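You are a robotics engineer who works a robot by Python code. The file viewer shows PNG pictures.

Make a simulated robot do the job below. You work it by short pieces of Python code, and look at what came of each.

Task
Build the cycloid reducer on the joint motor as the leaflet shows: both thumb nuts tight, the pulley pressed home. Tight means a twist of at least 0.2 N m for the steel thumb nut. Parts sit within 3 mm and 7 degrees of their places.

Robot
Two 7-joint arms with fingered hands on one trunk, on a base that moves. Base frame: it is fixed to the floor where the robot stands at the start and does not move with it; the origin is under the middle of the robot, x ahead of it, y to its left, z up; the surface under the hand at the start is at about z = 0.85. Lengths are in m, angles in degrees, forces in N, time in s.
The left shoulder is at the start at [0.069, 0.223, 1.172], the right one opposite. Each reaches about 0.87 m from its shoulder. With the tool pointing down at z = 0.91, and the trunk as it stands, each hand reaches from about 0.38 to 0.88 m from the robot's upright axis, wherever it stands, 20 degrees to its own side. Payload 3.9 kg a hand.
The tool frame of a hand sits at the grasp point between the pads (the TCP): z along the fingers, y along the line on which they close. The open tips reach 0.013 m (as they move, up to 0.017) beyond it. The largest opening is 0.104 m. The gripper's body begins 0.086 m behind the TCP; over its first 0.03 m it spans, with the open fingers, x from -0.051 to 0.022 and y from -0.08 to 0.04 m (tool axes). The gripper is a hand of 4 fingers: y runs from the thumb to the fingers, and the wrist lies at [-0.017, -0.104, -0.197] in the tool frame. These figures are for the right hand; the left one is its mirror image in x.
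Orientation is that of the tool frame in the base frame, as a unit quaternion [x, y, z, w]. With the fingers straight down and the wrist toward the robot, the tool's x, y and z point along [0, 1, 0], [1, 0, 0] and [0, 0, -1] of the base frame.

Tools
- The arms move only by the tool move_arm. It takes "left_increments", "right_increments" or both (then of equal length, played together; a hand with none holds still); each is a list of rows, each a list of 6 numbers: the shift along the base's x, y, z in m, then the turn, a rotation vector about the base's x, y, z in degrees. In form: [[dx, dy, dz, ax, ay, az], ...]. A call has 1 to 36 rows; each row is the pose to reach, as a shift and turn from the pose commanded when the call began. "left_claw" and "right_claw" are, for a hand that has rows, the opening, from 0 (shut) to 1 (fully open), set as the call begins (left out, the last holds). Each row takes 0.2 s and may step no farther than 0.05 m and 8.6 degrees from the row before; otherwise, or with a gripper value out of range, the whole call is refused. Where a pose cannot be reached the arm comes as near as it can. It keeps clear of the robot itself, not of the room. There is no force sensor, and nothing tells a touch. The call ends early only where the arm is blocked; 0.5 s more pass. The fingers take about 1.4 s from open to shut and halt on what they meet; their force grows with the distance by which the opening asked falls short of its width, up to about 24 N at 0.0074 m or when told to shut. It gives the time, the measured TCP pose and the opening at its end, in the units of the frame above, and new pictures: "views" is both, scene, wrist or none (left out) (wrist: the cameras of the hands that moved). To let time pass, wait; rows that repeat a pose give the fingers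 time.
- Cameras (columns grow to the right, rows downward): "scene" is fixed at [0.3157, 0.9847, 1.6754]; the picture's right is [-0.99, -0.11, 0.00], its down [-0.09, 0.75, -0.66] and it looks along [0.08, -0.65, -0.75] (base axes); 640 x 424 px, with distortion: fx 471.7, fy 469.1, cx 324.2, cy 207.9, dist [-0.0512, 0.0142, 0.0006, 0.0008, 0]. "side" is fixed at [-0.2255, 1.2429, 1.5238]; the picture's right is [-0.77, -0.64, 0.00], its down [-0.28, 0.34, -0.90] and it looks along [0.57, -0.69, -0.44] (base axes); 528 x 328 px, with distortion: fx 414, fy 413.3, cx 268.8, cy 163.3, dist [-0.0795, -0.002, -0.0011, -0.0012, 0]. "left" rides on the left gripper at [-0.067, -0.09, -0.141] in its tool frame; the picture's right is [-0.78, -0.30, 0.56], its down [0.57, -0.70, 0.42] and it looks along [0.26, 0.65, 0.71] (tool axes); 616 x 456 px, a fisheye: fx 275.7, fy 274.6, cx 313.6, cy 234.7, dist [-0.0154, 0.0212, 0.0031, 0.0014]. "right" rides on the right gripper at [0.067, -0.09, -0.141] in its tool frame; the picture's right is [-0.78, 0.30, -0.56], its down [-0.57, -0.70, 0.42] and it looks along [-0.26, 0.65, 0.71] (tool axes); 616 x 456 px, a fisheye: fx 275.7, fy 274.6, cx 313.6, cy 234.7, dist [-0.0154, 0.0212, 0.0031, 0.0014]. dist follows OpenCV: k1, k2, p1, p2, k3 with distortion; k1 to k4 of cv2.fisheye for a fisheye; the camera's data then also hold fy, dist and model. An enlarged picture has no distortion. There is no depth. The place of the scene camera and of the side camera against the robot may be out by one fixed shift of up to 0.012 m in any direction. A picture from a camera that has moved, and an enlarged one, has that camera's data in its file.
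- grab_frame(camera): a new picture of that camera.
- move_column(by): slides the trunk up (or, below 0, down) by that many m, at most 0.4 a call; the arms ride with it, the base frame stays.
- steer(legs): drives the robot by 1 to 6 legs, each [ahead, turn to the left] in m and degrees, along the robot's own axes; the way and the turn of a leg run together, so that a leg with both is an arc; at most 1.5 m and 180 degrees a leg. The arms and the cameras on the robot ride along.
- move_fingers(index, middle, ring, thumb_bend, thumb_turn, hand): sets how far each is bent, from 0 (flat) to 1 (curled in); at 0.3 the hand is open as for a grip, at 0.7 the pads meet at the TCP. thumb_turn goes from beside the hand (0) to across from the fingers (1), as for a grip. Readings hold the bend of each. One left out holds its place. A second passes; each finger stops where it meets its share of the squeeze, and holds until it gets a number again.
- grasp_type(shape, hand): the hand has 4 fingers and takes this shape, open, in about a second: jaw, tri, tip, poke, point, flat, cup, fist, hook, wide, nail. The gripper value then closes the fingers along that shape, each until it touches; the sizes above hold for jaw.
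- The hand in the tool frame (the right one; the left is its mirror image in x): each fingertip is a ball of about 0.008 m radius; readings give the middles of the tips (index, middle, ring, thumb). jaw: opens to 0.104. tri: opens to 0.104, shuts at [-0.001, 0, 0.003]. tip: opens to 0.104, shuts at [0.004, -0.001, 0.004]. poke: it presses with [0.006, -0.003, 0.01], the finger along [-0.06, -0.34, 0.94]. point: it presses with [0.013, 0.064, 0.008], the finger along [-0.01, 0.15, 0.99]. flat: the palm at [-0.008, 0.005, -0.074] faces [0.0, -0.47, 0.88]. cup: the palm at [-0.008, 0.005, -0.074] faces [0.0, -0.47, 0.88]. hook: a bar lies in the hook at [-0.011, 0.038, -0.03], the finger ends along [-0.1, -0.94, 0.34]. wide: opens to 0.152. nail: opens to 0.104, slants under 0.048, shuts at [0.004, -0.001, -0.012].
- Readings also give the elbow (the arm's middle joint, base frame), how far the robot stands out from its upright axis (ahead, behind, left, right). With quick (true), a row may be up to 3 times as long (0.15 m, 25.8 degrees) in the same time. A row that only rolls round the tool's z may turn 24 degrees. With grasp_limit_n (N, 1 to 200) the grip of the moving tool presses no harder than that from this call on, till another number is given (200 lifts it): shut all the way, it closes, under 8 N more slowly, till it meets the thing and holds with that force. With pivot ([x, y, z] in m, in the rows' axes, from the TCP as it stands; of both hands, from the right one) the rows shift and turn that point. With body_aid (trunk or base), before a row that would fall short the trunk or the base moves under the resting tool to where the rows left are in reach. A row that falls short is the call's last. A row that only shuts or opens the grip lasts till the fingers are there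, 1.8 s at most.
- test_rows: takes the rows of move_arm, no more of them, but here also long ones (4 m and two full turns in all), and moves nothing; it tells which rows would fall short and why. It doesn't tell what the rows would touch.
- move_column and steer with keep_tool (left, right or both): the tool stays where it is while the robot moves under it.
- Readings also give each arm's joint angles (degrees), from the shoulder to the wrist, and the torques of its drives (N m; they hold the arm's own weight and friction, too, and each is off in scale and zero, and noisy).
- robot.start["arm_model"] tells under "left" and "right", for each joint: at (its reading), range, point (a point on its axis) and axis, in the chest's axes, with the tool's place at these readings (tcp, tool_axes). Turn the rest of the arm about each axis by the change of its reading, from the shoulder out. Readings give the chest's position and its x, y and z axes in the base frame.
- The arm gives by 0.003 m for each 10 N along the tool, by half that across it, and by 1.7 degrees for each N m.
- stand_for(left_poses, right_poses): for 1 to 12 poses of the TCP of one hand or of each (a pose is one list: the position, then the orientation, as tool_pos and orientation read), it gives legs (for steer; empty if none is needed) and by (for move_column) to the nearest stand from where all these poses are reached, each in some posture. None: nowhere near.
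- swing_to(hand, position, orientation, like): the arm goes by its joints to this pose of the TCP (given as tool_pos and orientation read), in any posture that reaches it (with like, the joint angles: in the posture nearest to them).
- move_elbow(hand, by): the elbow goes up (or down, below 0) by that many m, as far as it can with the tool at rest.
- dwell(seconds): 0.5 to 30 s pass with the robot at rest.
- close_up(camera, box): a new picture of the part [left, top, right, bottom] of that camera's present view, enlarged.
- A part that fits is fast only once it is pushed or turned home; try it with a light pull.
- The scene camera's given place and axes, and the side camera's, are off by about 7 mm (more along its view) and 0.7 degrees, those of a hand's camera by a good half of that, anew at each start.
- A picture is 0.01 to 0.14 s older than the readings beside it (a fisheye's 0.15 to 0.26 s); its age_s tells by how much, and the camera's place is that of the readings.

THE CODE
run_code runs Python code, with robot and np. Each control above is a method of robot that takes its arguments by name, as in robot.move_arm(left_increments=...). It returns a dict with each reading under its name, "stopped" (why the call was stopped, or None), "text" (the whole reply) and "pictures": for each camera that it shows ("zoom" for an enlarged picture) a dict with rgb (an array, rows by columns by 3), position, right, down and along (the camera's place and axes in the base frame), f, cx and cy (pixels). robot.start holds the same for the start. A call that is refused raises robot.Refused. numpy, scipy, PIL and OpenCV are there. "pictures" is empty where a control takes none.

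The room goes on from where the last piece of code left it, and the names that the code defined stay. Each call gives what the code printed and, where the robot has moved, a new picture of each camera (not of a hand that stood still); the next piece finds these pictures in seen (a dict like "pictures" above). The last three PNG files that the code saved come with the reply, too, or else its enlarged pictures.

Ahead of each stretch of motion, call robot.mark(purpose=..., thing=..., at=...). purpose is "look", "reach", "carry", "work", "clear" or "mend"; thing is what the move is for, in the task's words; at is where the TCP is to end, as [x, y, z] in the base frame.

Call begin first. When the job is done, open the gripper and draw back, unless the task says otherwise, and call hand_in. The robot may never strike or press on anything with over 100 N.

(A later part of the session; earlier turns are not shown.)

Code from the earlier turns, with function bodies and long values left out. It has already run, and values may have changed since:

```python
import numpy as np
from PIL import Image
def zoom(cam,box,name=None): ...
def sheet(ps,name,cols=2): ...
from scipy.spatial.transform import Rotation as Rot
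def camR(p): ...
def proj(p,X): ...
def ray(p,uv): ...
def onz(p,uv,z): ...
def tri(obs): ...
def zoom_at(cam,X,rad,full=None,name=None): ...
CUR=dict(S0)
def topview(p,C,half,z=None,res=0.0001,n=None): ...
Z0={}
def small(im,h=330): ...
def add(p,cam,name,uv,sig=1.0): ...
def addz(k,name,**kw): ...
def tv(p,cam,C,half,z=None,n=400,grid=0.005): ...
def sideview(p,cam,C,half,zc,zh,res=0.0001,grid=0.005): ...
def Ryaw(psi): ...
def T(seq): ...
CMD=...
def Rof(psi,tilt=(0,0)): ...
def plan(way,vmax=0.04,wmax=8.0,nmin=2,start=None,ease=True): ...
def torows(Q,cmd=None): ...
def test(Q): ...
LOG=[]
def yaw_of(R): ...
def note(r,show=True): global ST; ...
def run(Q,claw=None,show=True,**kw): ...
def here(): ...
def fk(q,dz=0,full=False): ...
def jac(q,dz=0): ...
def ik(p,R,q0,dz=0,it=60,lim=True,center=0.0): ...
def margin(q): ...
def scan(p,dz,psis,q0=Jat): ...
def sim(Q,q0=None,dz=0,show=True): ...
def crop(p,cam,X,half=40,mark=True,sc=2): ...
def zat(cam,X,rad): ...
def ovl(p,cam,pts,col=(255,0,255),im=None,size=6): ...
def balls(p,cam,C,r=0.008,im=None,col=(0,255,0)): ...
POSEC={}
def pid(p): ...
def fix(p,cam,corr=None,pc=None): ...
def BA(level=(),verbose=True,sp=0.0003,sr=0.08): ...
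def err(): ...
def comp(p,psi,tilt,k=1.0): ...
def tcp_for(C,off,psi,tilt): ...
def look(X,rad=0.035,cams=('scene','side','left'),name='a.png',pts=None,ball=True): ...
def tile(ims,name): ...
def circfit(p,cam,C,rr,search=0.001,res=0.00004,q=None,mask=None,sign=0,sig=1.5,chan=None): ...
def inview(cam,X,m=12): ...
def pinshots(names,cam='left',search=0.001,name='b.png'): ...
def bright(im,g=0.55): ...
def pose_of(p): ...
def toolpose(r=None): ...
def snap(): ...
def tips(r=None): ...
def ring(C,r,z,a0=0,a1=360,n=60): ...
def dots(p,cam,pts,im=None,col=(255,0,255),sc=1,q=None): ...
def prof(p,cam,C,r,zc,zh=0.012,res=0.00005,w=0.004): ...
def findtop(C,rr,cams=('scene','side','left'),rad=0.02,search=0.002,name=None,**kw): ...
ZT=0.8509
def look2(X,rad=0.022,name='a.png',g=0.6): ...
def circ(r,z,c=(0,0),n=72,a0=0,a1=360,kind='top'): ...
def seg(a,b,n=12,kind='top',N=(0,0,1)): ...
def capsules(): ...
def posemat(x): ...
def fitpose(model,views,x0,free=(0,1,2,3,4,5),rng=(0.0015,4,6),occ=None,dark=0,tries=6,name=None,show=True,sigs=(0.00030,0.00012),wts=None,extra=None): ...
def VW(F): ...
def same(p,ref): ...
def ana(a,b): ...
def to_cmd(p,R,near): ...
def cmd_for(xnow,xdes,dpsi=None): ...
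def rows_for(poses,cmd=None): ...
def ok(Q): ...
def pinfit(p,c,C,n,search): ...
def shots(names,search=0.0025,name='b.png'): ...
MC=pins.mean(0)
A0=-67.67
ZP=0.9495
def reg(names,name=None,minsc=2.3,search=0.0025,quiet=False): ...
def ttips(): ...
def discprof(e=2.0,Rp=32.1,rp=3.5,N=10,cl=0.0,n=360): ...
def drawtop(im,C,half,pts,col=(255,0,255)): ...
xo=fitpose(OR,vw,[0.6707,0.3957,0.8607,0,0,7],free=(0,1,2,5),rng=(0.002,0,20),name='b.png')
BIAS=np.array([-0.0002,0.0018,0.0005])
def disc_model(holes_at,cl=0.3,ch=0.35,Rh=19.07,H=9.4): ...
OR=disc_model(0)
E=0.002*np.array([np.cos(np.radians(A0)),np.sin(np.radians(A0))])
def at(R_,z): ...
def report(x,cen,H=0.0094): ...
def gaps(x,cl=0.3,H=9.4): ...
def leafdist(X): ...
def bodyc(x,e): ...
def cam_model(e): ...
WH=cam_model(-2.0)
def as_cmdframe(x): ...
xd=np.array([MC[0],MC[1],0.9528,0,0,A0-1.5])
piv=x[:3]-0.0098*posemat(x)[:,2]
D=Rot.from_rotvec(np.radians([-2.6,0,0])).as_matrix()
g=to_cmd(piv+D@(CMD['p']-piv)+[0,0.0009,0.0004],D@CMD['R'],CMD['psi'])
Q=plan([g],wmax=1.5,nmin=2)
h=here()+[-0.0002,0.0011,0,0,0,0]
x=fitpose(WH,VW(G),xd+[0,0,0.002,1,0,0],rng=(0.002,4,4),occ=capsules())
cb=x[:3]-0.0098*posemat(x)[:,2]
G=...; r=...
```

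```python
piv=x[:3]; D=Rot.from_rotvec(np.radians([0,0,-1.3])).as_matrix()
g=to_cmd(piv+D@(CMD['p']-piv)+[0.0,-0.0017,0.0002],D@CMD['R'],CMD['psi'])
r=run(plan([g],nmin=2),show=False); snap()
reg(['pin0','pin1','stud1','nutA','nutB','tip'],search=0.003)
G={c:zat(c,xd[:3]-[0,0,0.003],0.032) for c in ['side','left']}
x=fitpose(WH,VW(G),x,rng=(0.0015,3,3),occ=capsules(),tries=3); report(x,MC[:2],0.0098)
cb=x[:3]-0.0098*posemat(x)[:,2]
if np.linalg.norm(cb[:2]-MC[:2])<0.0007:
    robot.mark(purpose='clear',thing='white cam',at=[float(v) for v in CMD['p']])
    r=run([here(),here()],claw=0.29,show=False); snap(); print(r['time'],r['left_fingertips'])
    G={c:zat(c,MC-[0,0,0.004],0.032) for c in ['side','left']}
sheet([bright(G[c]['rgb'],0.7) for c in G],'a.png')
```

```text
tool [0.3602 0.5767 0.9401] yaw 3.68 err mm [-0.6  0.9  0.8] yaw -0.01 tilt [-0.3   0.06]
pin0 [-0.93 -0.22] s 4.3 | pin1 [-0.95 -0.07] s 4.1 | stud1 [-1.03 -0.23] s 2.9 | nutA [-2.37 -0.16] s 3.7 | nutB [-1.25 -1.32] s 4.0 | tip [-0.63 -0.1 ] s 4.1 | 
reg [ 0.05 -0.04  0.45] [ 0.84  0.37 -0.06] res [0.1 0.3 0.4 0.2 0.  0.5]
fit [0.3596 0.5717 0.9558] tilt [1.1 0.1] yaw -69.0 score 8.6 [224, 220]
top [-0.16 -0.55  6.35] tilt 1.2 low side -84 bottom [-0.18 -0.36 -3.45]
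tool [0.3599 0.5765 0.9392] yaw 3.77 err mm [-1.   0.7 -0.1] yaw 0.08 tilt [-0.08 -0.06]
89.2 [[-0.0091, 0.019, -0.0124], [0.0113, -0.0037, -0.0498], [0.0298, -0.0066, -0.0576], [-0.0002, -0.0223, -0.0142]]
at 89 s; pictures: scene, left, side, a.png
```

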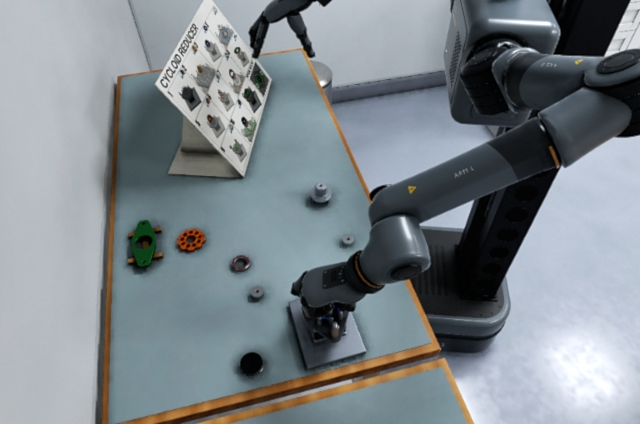

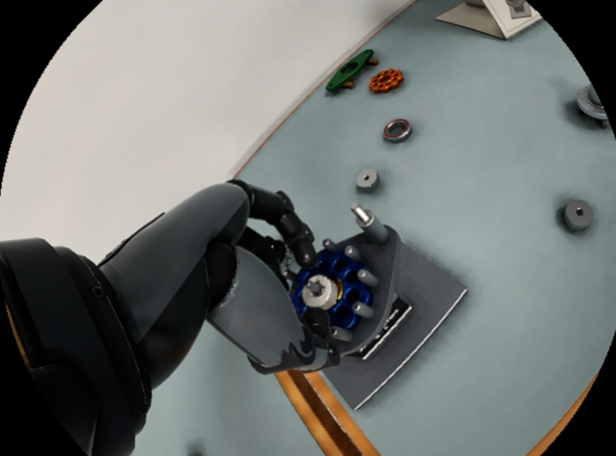

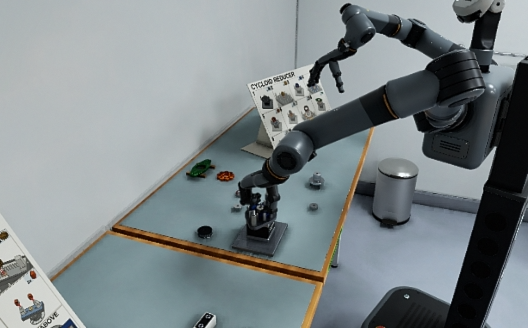

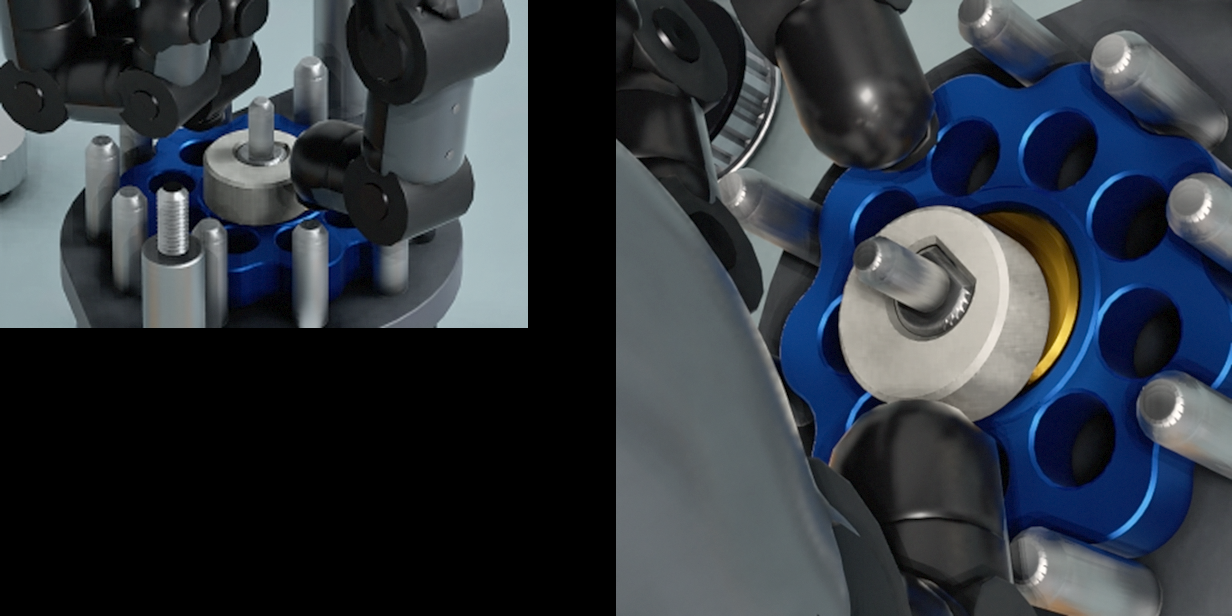

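```python
reg(['pin0','pin1','stud1','nutA','nutB','tip'],search=0.003)
x=fitpose(WH,VW(G),np.r_[MC[:2],0.9472,0,0,A0],rng=(0.001,2,4),occ=capsules(),tries=3); report(x,MC[:2],0.0098); XWH=x
C=np.array([0.735,0.415,0.861]); ps=zat('scene',C,0.09)
im=topview(fix(ps,'scene'),C,0.11,n=880).copy()
for psi,col in ((25.4,(255,0,255)),(-14.6,(255,255,0))):
    R=Ryaw(psi)
    for v,r_ in [((-0.0107,0.041),0.008),((0.011,0.041),0.008),((0,-0.041),0.008),((-0.0107,0.053),0.01),((0.011,0.053),0.01)]:
        drawtop(im,C,0.11,ring(xo[:3]+R@np.r_[v,0],r_,0.861),col)
Image.fromarray(im).save('a.png')
```

```text
pin0 [-0.88 -1.27] s 4.0 | pin1 [-0.82 -1.3 ] s 3.8 | stud1 [-1.   -1.08] s 3.0 | nutA [-0.16 -0.97] s 3.6 | nutB [-0.35 -1.2 ] s 4.0 | tip [ 3.14 -2.6 ] s 2.7 | 
reg [ 0.09  0.12 -0.04] [0.43 1.05 0.64] res [ 0.3  0.4  0.5  0.2  0.6 39.1]
fit [0.3598 0.572  0.9473] tilt [-0.1 -0.9] yaw -67.6 score 8.6 [228, 228]
top [ 0.04 -0.19 -2.25] tilt 0.9 low side 174 bottom [  0.19  -0.21 -12.04]
at 89 s; pictures: a.png
```

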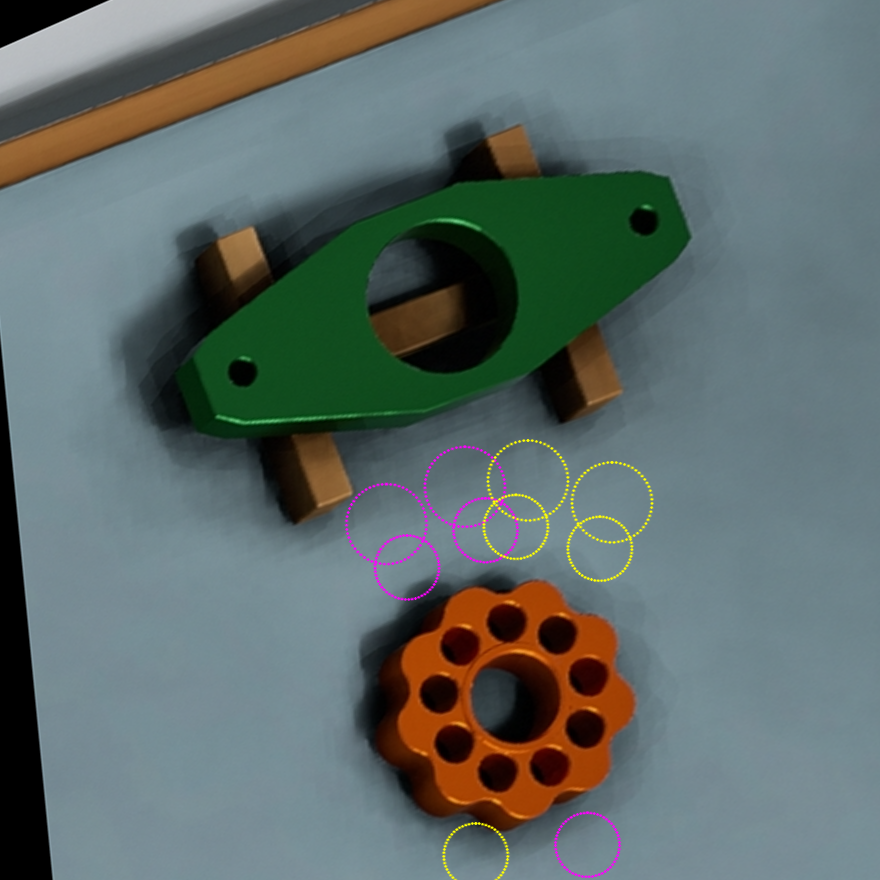

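```python
vw=[(Z0['orange',c],fix(Z0['orange',c],c)) for c in ['scene','side','left']]
xo=fitpose(OR,vw,xo,free=(0,1,2,5),rng=(0.0006,0,2),tries=2)
psi=xo[5]-20-1.1; tilt=(-0.8,0)
pg=tcp_for([xo[0],xo[1],ZT+0.0075],[0.0006,-0.0015,0.0036],psi,tilt)-BIAS; print(pg,psi)
robot.mark(purpose='reach',thing='orange disc',at=[float(v) for v in pg])
p0=CMD['p'].copy()
Q=plan([(p0+[0.001,0,0.036],CMD['psi']),([0.43,0.55,0.99],0,(0,0)),([0.63,0.42,0.935],-12,tilt),(pg+[0,0,0.036],psi,tilt)])
Qt=np.r_[Q,[np.r_[pg,psi,tilt]]]
if ok(Qt):
    r=run(Q,show=False)
    r=robot.grasp_type(shape='tri',hand='left'); note(r,False); snap(); print(r['left_fingertips'],r['left_joint angles'])
    G={c:zat(c,xo[:3],0.04) for c in ['left']}
    xl=fitpose(OR,VW(G),xo,free=(0,1,5),rng=(0.003,0,3),occ=capsules(),tries=3); print((xl-xo)[:2]*1000,xl[5]-xo[5],(toolpose()[0]-(xl-xo)[:3]-CMD['p'])*1000)
```

```text
fit [0.6709 0.3956 0.8597] tilt [0. 0.] yaw 6.5 score 9.3 [662, 665, 657]
[0.6723 0.3928 0.8615] -14.563342506778278
14 rows: every row is in reach
tool [0.6717 0.3929 0.8973] yaw -14.41 err mm [-0.6  0.1 -0.3] yaw 0.16 tilt [-0.21  0.13]
[[-0.0119, 0.0577, 0.0027], [0.0106, 0.0531, 0.0057], [0.0302, -0.0073, -0.0537], [0.0, -0.0572, 0.003]] [59.7, 79.3, -71.5, 88.6, 84.8, -36.9, 11.9]
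fit [0.6701 0.3956 0.8597] tilt [0. 0.] yaw 6.7 score 7.8 [646]
[-0.7831  0.0188] 0.17113018972342608 [ 0.1761  0.0313 -0.2693]
at 93 s; pictures: scene, left, side, 593_zoom.png
```

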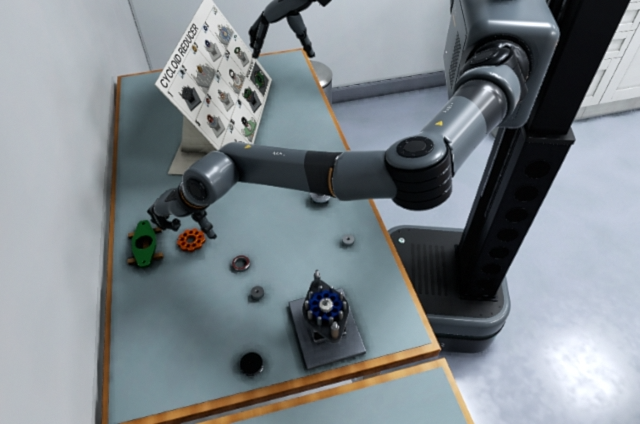

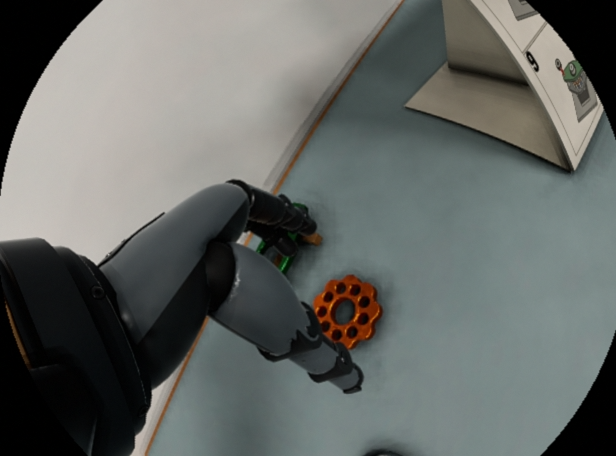

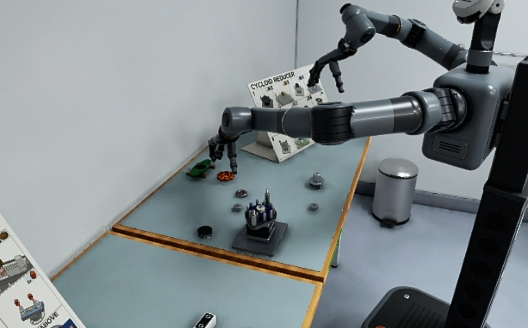

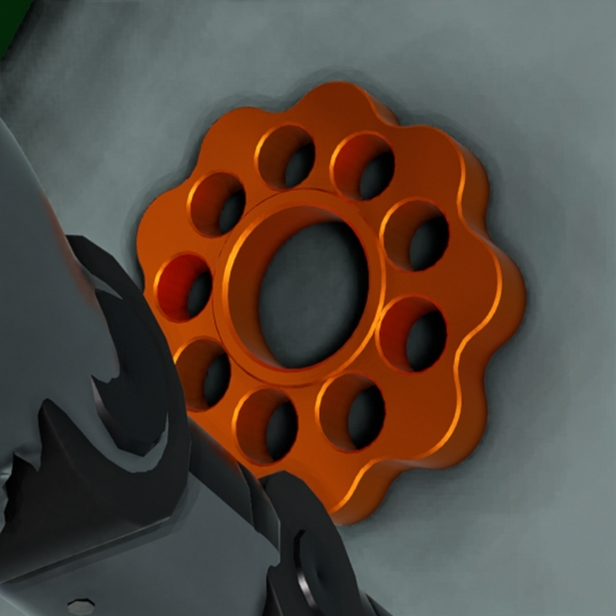

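```python
pg2=pg+[-0.0004,0.0013,-0.0007]
Q=np.array([np.r_[pg2+[0,0,dz],psi,tilt] for dz in (0.034,0.029,0.022,0.013,0.006,0.002,0)])
r=run(Q,claw=0.62,show=False); snap(); print(r['left_fingertips'],r['left_joint torques'])
r=run([here()],claw=0.0,grasp_limit_n=16,show=False); print(r['time'],r['left_fingertips'],r['left_grip_width'])
robot.mark(purpose='carry',thing='orange disc',at=[float(MC[0]),float(MC[1]),0.96])
h=here(); Q=np.array([h+[0,0,dz,0,0,0] for dz in (0.002,0.005,0.010)])
r=run(Q,show=False); snap(); print(r['time'],r['left_fingertips'],r['left_grip_width'])
G2={c:zat(c,xo[:3]+[0,0,0.004],0.045) for c in ['scene','side','left']}
x2=fitpose(OR,VW(G2)[:2],xo+[0,0,0.007,0,0,0],rng=(0.004,3,4),occ=capsules(),tries=4)
tile([bright(G2[c]['rgb'],0.7) for c in G2],'a.png')
```

```text
tool [0.6721 0.3943 0.8631] yaw -14.39 err mm [0.1 0.1 2.2] yaw 0.17 tilt [-0.12  0.08]
[[-0.0107, 0.0402, 0.0045], [0.0112, 0.0405, 0.0039], [0.0302, -0.0073, -0.0537], [-0.0003, -0.0395, 0.0031]] [13.05, 8.4, 8.8, -1.61, -0.73, 0.27, -0.06]
96.9 [[-0.0084, 0.0255, 0.0047], [0.0115, 0.0271, 0.0024], [0.0302, -0.0073, -0.059], [0.0001, -0.0373, 0.002]] 0.0445
tool [0.6719 0.3932 0.8714] yaw -14.40 err mm [-0.  -0.9  0.5] yaw 0.17 tilt [-0.17  0.09]
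97.8 [[-0.0083, 0.0265, 0.0037], [0.0112, 0.027, 0.0037], [0.03, -0.0054, -0.0638], [0.0002, -0.0359, 0.0035]] 0.0438
fit [0.6693 0.3961 0.8681] tilt [ 1.5 -0.1] yaw 6.1 score 7.5 [555, 545]
at 98 s; pictures: scene, left, side, a.png
```

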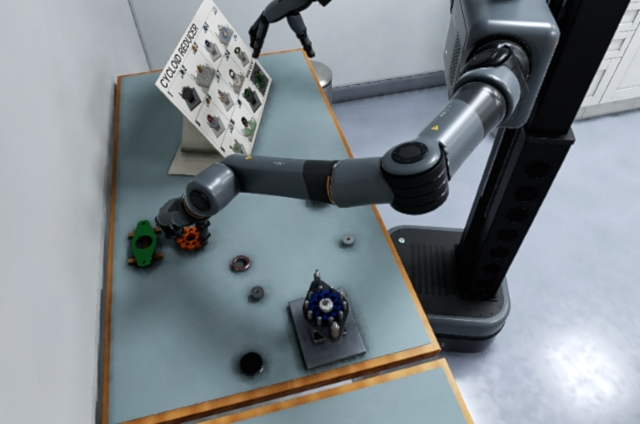

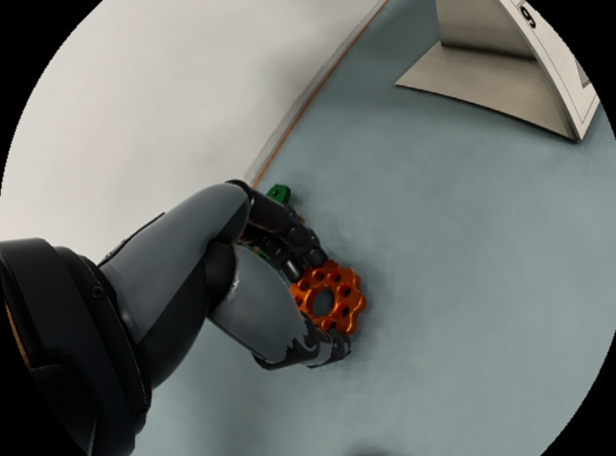

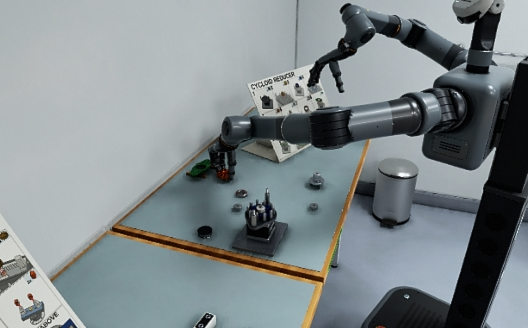

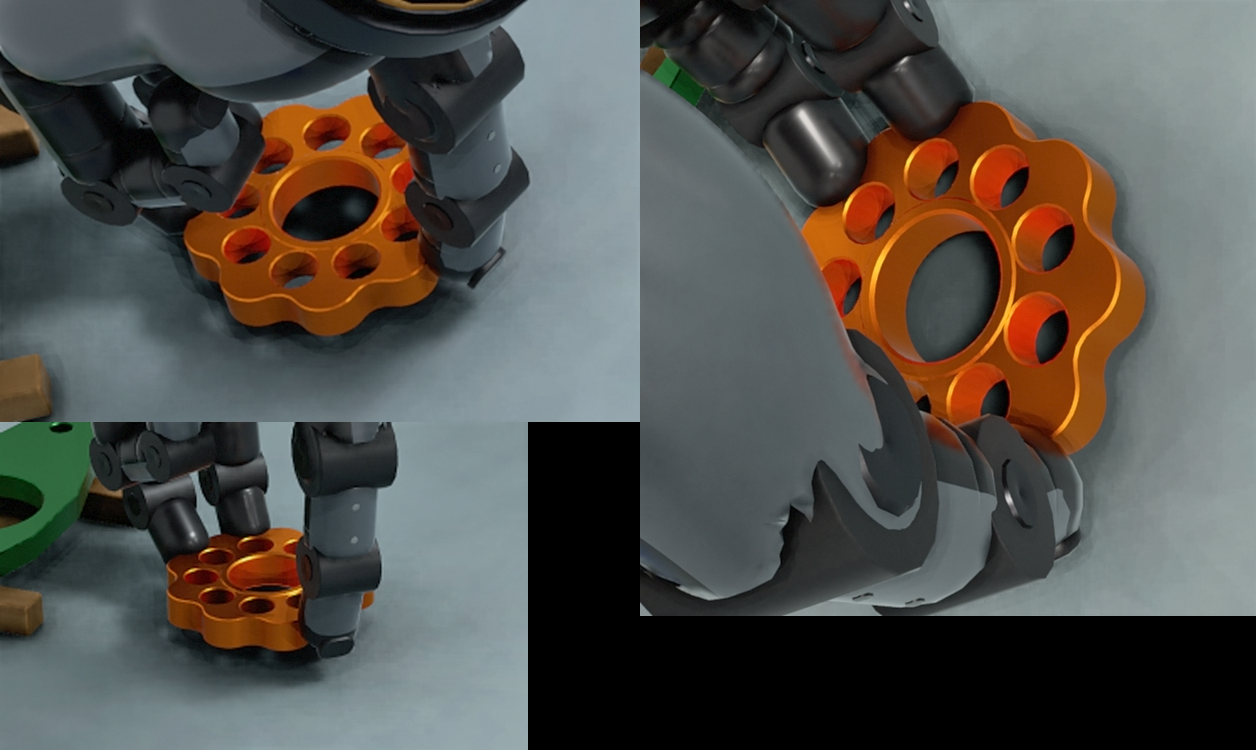

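```python
cO=bodyc(XWH,-2.0)[:2]*0.5+(MC[:2]-E)*0.5; print(cO,MC[:2]-E)
xd=np.r_[cO,ZP+0.0094+0.0035,0,0,A0+100]
g=cmd_for(x2,xd); print(g)
p0=CMD['p'].copy()
Q=plan([(p0+[-0.012,0.006,0.04],-13),([0.53,0.50,0.975],-1),([0.40,0.575,0.99],10,g[2]),(g[0]+[0,0,0.014],g[1],g[2]),g],vmax=0.034)
if ok(Q):
    r=run(Q,show=False); snap(); print(r['time'],r['left_fingertips'],r['left_joint angles'])
    reg(['pin0','pin1','pin2','pin9','stud1','nutA','nutB','tip'],name='b.png',search=0.003)
    G={c:zat(c,xd[:3]-[0,0,0.008],0.042) for c in ['side','left']}
    x=fitpose(OR,VW(G),xd,rng=(0.002,2,2),occ=capsules(),name='a.png',tries=3); print((x[:3]-xd[:3])*1000,x[5]-xd[5])
```

```text
[0.359 0.574] [0.359  0.5741]
(array([0.3622, 0.5734, 0.9652]), 11.697952650416546, array([-1.0394, -1.4414]))
15 rows: every row is in reach
tool [0.3617 0.5753 0.9655] yaw 11.62 err mm [-0.5  1.9  0.3] yaw -0.09 tilt [-0.02 -0.1 ]
101.4 [[-0.0083, 0.0265, 0.0037], [0.0112, 0.027, 0.0037], [0.03, -0.0054, -0.0638], [0.0002, -0.0359, 0.0035]] [53.2, 141.6, -85.9, 126.1, 110.9, -19.8, 3.5]
pin0 [-0.78 -0.46] s 4.3 | pin1 [-0.92 -0.55] s 3.5 | pin2 [-1.   -0.58] s 3.0 | pin9 [-2.45  0.16] s 2.4 | stud1 [-0.83 -0.48] s 3.0 | nutA [-0.62 -0.91] s 3.7 | nutB [ 0.05 -0.43] s 4.0 | tip [-0.82 -0.35] s 3.0 | 
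reg [ 0.    0.14 -0.06] [ 1.18  0.6  -0.6 ] res [ 0.3  0.5  0.9 16.5  0.7  0.1  0.4  0.7]
fit [0.3585 0.5757 0.9638] tilt [ 0.1 -0.1] yaw 32.5 score 8.5 [549, 543]
[-0.488   1.6706  1.4292] 0.1483721584905382
at 101 s; pictures: scene, left, side, b.png, a.png
```

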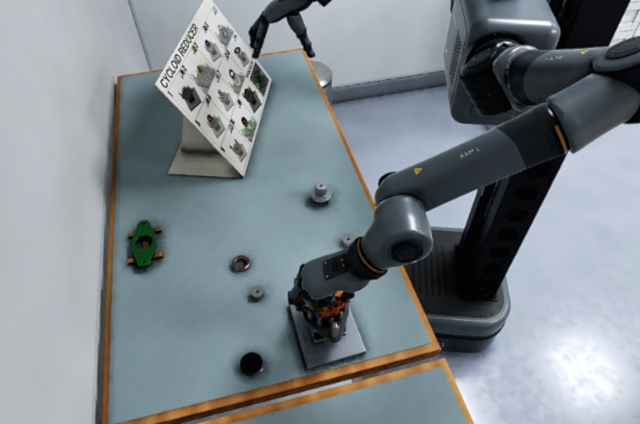

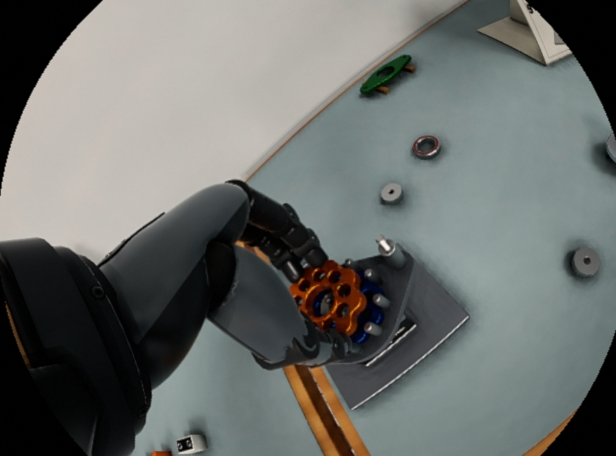

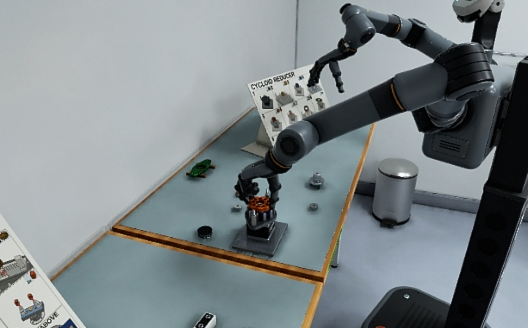

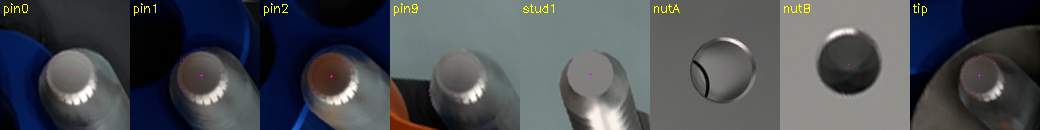

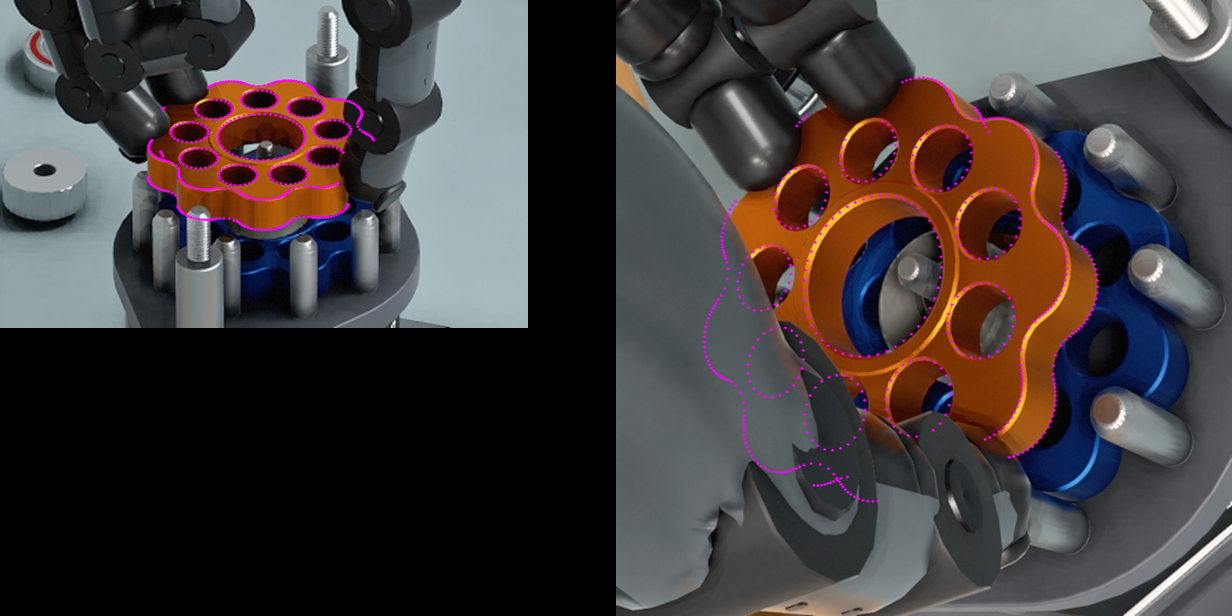

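```python
xd=np.r_[cO,ZP+0.0094-0.0026,0,0,A0+100]; xx=x.copy(); xx[3:5]=0
g=cmd_for(xx,xd)
Q=np.array([np.r_[g[0]+[0,0,dz],g[1],g[2]] for dz in (0.0058,0.004,0.0022,0.0008,0,0)])
r=run(Q,show=False); snap(); print(r['time'],r['left_fingertips'],r['left_joint torques'],LOG[-2]['left_joint torques'])
reg(['pin0','pin1','pin2','stud1','nutA','nutB','tip'],search=0.003)
G={c:zat(c,xd[:3]-[0,0,0.006],0.04) for c in ['side','left']}
x=fitpose(OR,VW(G),xd+[0,0,0.001,0,0,0],rng=(0.002,2,2),occ=capsules(),name='a.png',tries=3); report(x,cO); print(x[5]-xd[5]); gaps(x)
print('true-cmd',(toolpose()[0]+POSEC[pid(CUR['left'])][3:]-CMD['p'])*1000)
```

```text
tool [0.3634 0.5717 0.96  ] yaw 11.45 err mm [ 0.8 -0.1  2.3] yaw -0.12 tilt [-0.49  0.19]
102.7 [[-0.0083, 0.0265, 0.0037], [0.0112, 0.027, 0.0037], [0.0297, -0.0041, -0.065], [-0.0006, -0.0359, 0.0026]] [0.61, 7.65, 6.34, -3.39, -0.64, 0.06, 0.08] [2.89, 8.11, 9.4, -4.93, -0.93, 0.81, 0.05]
pin0 [-0.29 -2.16] s 3.5 | pin1 [-0.25 -2.19] s 3.4 | pin2 [-0.18 -2.28] s 3.3 | stud1 [-0.57 -2.08] s 3.0 | nutA [-0.01 -0.91] s 3.8 | nutB [ 0.25 -1.9 ] s 3.9 | tip [-0.2  -2.27] s 3.7 | 
reg [-0.11  0.2   0.05] [-0.09  1.93  0.76] res [0.3 0.5 0.8 0.5 0.4 0.7 0.8]
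fit [0.3589 0.5731 0.9589] tilt [-0.1 -0.2] yaw 32.9 score 8.6 [569, 549]
top [-0.03 -0.93  9.41] tilt 0.2 low side 164 bottom [ 0.   -0.94  0.01]
0.5489146444508748
p0 0.86@-0.4 | p1 0.71@-0.4 | p2 0.72@-0.3 | p3 0.96@-0.2 | p4 1.48@-0.3 | p5 2.35@-0.3 | p6 2.54@-0.4 | p7 2.00@-0.4 | p8 1.52@-0.5 | p9 1.14@-0.5
true-cmd [0.6676 1.8567 3.1068]
at 103 s; pictures: scene, left, side, a.png
```

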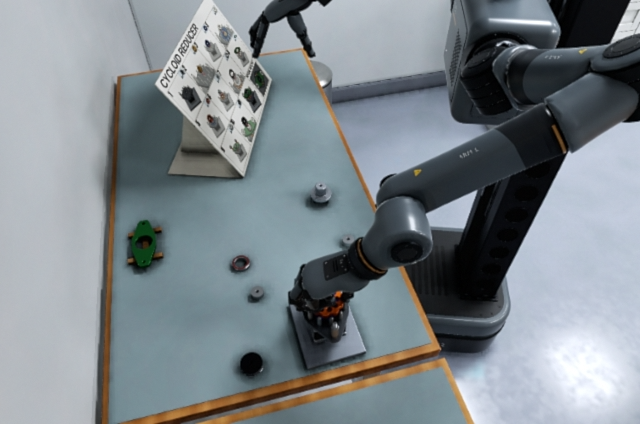

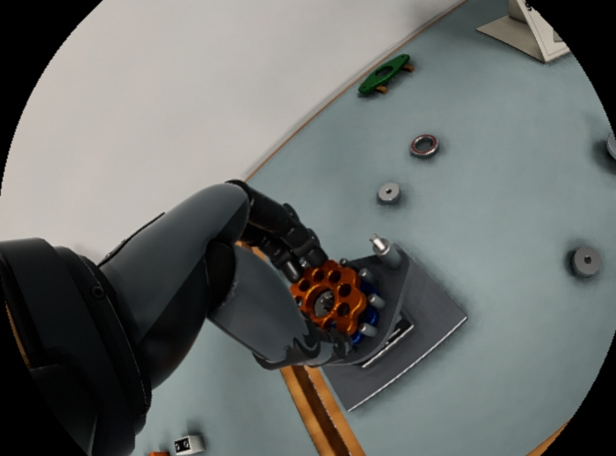

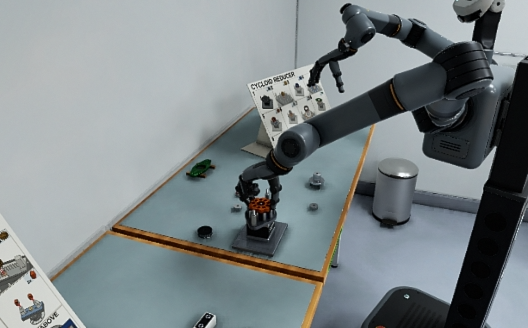

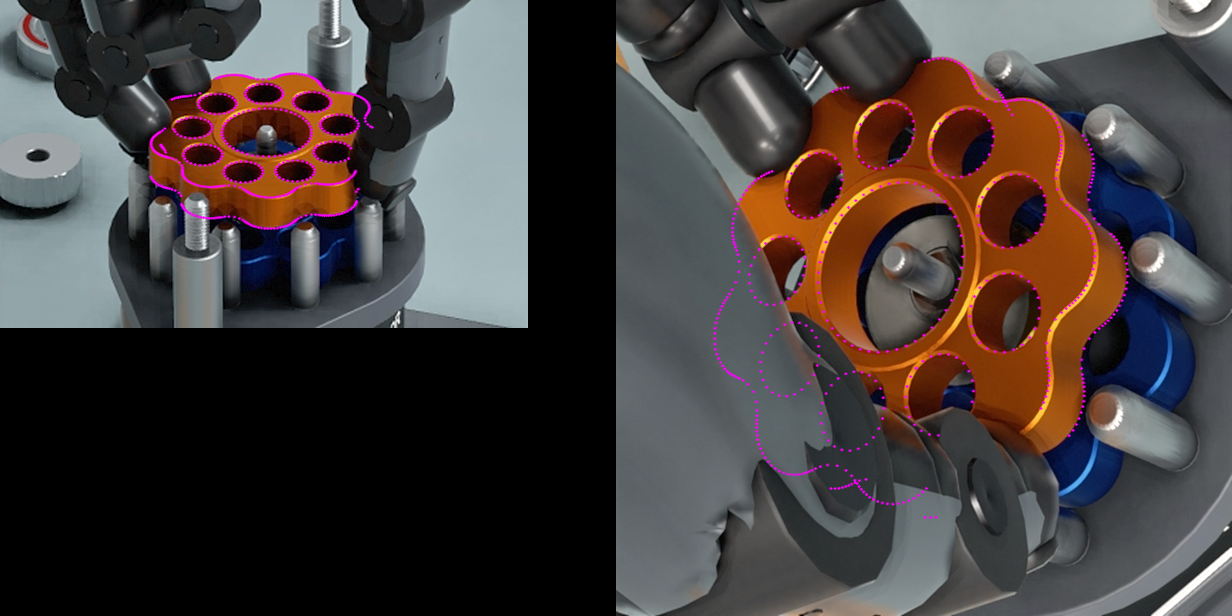

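```python
h=here()+[0,0.0004,0.0030,-0.4,0,0]
r=run([h,h,h],claw=0.0,grasp_limit_n=6,show=False); snap(); print(r['time'],r['left_fingertips'],r['left_joint torques'])
reg(['pin0','pin1','pin2','stud1','nutA','nutB','tip'],search=0.003)
G={c:zat(c,xd[:3]-[0,0,0.006],0.04) for c in ['side','left']}
x=fitpose(OR,VW(G),x,rng=(0.002,2,2),occ=capsules(),name='a.png',tries=3); report(x,cO); print(x[5]-xd[5]); gaps(x)
print('true-cmd',(toolpose()[0]+POSEC[pid(CUR['left'])][3:]-CMD['p'])*1000)
```

```text
tool [0.3633 0.5733 0.9604] yaw 10.90 err mm [ 0.6  1.2 -0.2] yaw -0.27 tilt [-0.4   0.05]
103.5 [[-0.0083, 0.0265, 0.0037], [0.0112, 0.027, 0.0037], [0.0297, -0.0041, -0.065], [-0.0011, -0.0376, 0.0028]] [2.14, 7.75, 8.1, -3.78, -0.69, 0.56, 0.05]
pin0 [ 0.35 -1.04] s 3.8 | pin1 [ 0.4 -1. ] s 3.3 | pin2 [-2.77 -2.92] s 2.8 | stud1 [ 0.02 -0.92] s 2.9 | nutA [ 0.21 -0.25] s 3.7 | nutB [ 0.82 -1.48] s 4.1 | tip [ 0.5  -1.16] s 3.5 | 
reg [0.02 0.14 0.19] [-0.75  0.85  0.71] res [ 0.1  0.3 39.1  1.1  0.1  1.1  0.6]
fit [0.3583 0.5735 0.9588] tilt [-0.3 -0.1] yaw 32.8 score 8.6 [581, 576]
top [-0.66 -0.52  9.34] tilt 0.3 low side 110 bottom [-0.65 -0.57 -0.06]
0.44920252136414973
p0 1.42@-0.5 | p1 1.08@-0.4 | p2 0.82@-0.3 | p3 0.70@-0.2 | p4 0.89@-0.2 | p5 1.63@-0.1 | p6 2.75@-0.2 | p7 2.53@-0.2 | p8 2.18@-0.3 | p9 1.80@-0.4
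true-cmd [-0.1364  2.039   0.4766]
at 104 s; pictures: scene, side, a.png
```

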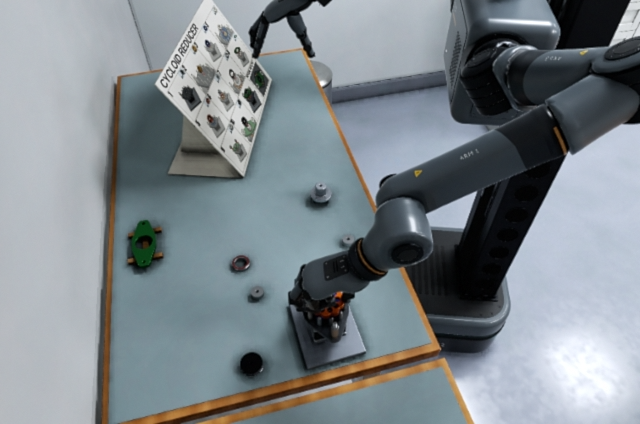

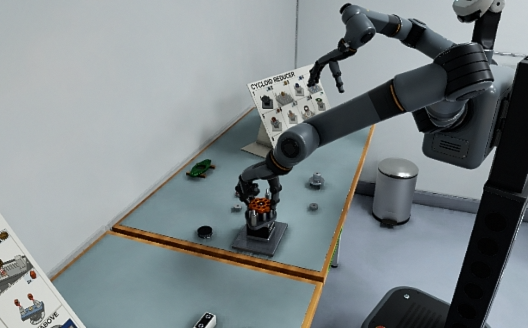

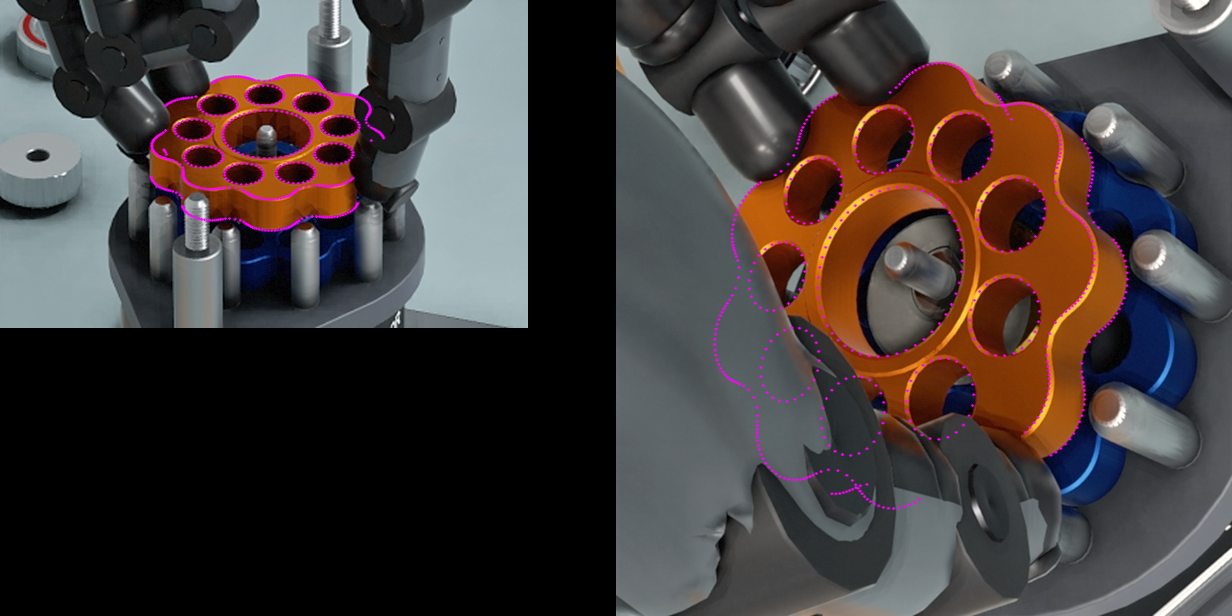

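```python
h=here()+[0.0007,0.0005,0.0002,-0.3,0,0]
r=run([h,h],show=False); snap()
reg(['pin0','pin1','stud1','nutA','nutB','tip'],search=0.003)
G={c:zat(c,xd[:3]-[0,0,0.006],0.04) for c in ['side','left']}
x=fitpose(OR,VW(G),x,rng=(0.001,1,1),occ=capsules(),tries=2); report(x,cO); print(x[5]-xd[5])
if np.linalg.norm(x[:2]-cO)<0.0006:
    robot.mark(purpose='clear',thing='orange disc',at=[float(v) for v in CMD['p']])
    r=run([here(),here()],claw=0.66,grasp_limit_n=200,show=False); snap(); print(r['time'],r['left_fingertips'])
    G={c:zat(c,MC-[0,0,0.006],0.045) for c in ['side','left']}
sheet([bright(G[c]['rgb'],0.7) for c in G],'a.png')
```

```text
tool [0.3631 0.5731 0.9606] yaw 10.94 err mm [-0.2  0.5 -0.3] yaw 0.07 tilt [-0.34  0.03]
pin0 [ 0.42 -1.34] s 3.8 | pin1 [ 0.4  -1.36] s 3.4 | stud1 [ 0.26 -1.23] s 3.0 | nutA [ 0.52 -1.38] s 3.7 | nutB [ 0.9  -1.62] s 4.1 | tip [ 0.47 -1.39] s 3.4 | 
reg [0.08 0.09 0.05] [-0.5   1.26  0.18] res [0.1 0.3 1.1 0.1 0.7 0.6]
fit [0.3581 0.5735 0.9591] tilt [-0.3  0.1] yaw 32.8 score 8.5 [585, 578]
top [-0.89 -0.52  9.61] tilt 0.3 low side 72 bottom [-0.9  -0.56  0.21]
0.5129335958077803
at 104 s; pictures: scene, side, a.png
```

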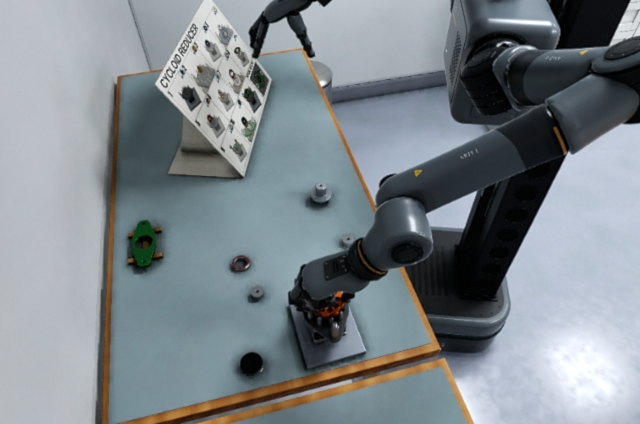

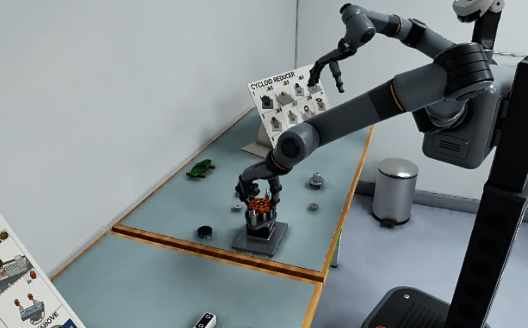

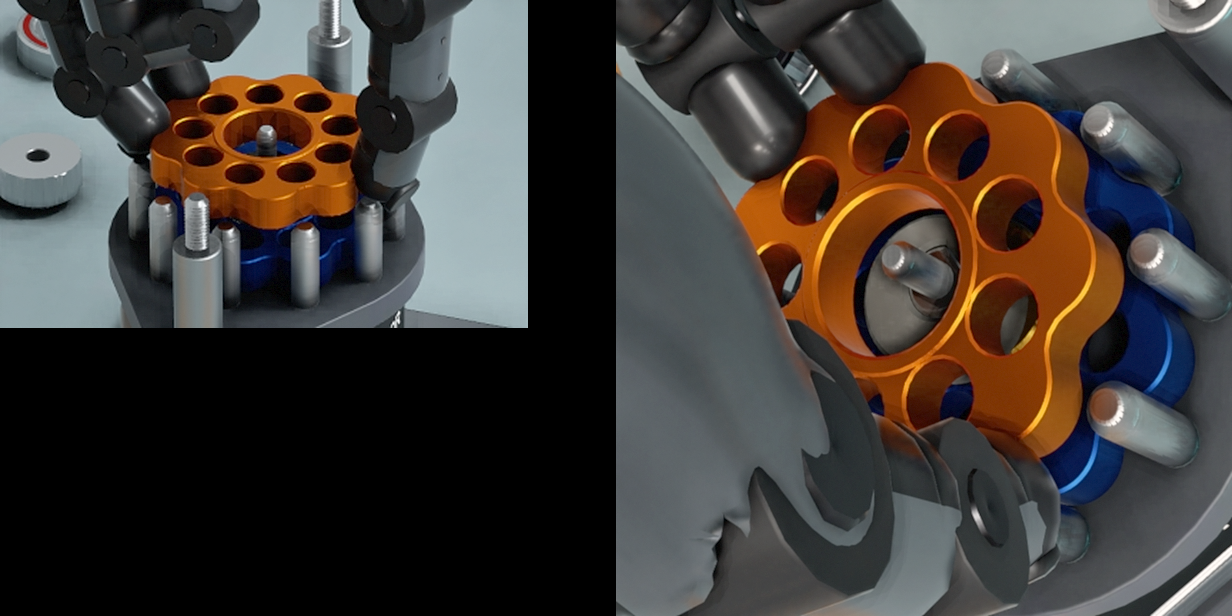

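```python
h=here()+[0.0011,0.0007,0.0002,-0.3,0,0]
r=run([h,h],show=False); snap()
reg(['pin0','pin1','stud1','nutA','nutB','tip'],search=0.003)
G={c:zat(c,xd[:3]-[0,0,0.006],0.04) for c in ['side','left']}
x=fitpose(OR,VW(G),x,rng=(0.001,1,1),occ=capsules(),tries=2); report(x,cO); print(x[5]-xd[5])
if np.linalg.norm(x[:2]-cO)<0.0006:
    robot.mark(purpose='clear',thing='orange disc',at=[float(v) for v in CMD['p']])
    r=run([here(),here()],claw=0.66,show=False); snap(); print(r['time'],r['left_fingertips'])
    G={c:zat(c,MC-[0,0,0.006],0.045) for c in ['side','left']}
sheet([bright(G[c]['rgb'],0.7) for c in G],'a.png')
```

```text
tool [0.3631 0.5745 0.9625] yaw 10.66 err mm [-1.4  1.2  1.4] yaw 0.10 tilt [0.12 0.08]
pin0 [ 0.79 -0.12] s 3.8 | pin1 [ 0.67 -0.15] s 3.5 | stud1 [ 0.83 -0.11] s 3.0 | nutA [ 0.46 -1.2 ] s 3.6 | nutB [ 1.12 -0.58] s 4.0 | tip [0.78 0.07] s 3.0 | 
reg [ 0.12 -0.    0.03] [-0.33  0.35 -0.81] res [0.1 0.3 0.9 0.2 0.1 0.5]
fit [0.3584 0.5749 0.9595] tilt [-1.4 -0.6] yaw 31.3 score 8.4 [568, 557]
top [-0.59  0.91 10.  ] tilt 1.5 low side 114 bottom [-0.49  0.69  0.61]
-1.0386549203968904
at 105 s; pictures: scene, side, a.png
```

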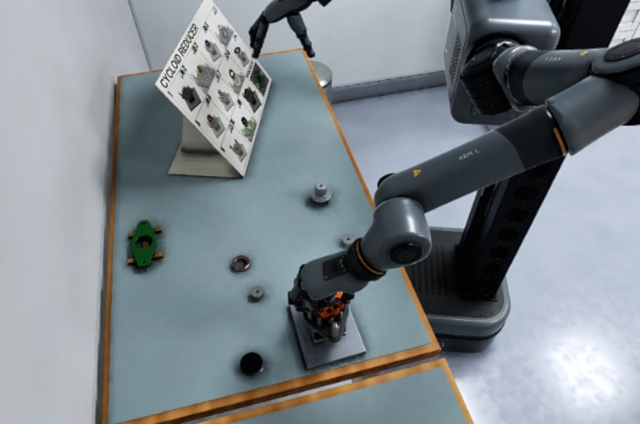

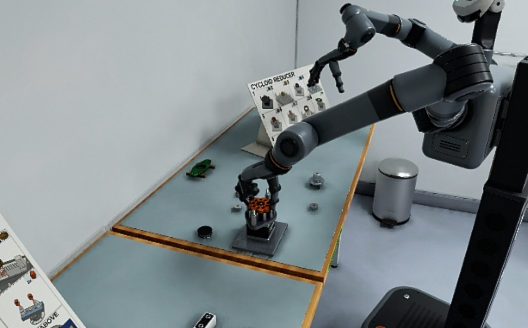

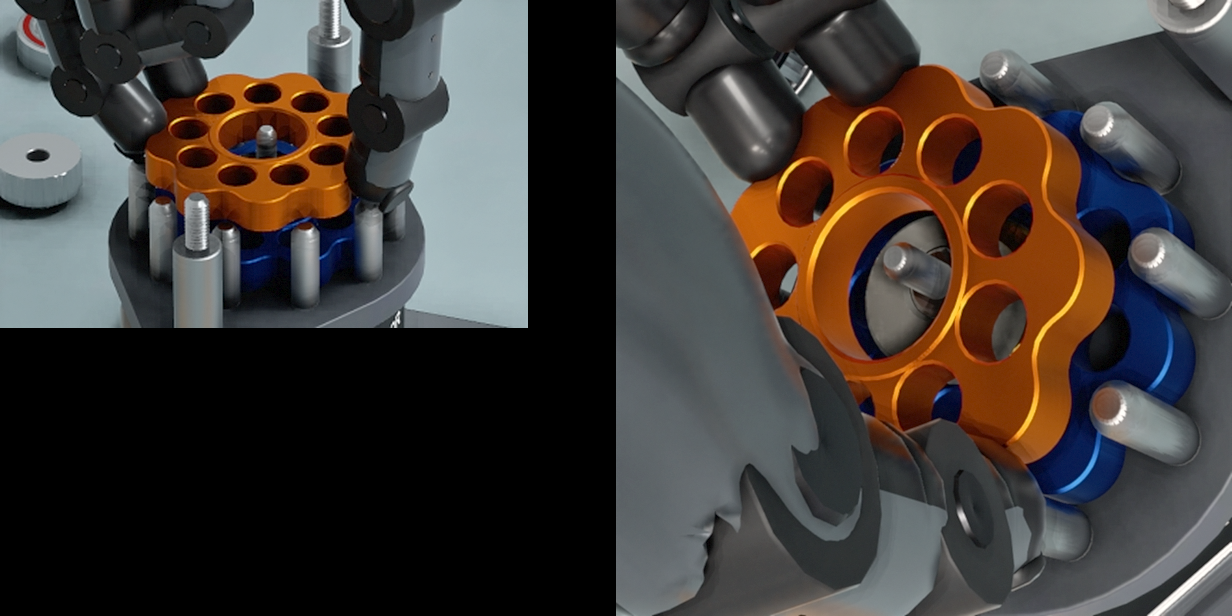

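```python
robot.mark(purpose='clear',thing='orange disc',at=[float(v) for v in CMD['p']])
r=run([here(),here()],claw=0.66,show=False); snap(); print(r['time'],r['left_fingertips'])
reg(['pin0','pin1','pin2','stud1','nutA','nutB','tip'],search=0.003)
G={c:zat(c,MC-[0,0,0.006],0.045) for c in ['side','left']}
x=fitpose(OR,VW(G),np.r_[cO,0.950,0,0,32.3],rng=(0.004,10,3),occ=capsules(),tries=8,name='a.png'); report(x,cO)
```

```text
tool [0.3631 0.5736 0.9608] yaw 10.56 err mm [-1.3  0.3 -0.2] yaw -0.00 tilt [0.19 0.2 ]
106.2 [[-0.0115, 0.0423, 0.0034], [0.0105, 0.0416, 0.0041], [0.03, -0.0063, -0.0542], [0.0001, -0.0442, 0.0025]]
pin0 [-0.85 -1.42] s 3.7 | pin1 [-0.86 -1.49] s 3.6 | pin2 [-0.83 -1.56] s 3.2 | stud1 [-1.02 -1.36] s 3.0 | nutA [-0.63 -0.9 ] s 3.8 | nutB [-0.63 -1.27] s 4.1 | tip [-0.15 -0.4 ] s 3.3 | 
reg [-0.02  0.08 -0.  ] [0.64 1.29 0.49] res [ 0.4  0.4  0.8  0.6  0.2  0.4 11.3]
fit [0.3591 0.5739 0.9467] tilt [-0.3  0.1] yaw 32.9 score 9.1 [644, 623]
top [ 0.11 -0.05 -2.83] tilt 0.4 low side 67 bottom [  0.09  -0.11 -12.23]
at 106 s; pictures: scene, left, side, a.png
```

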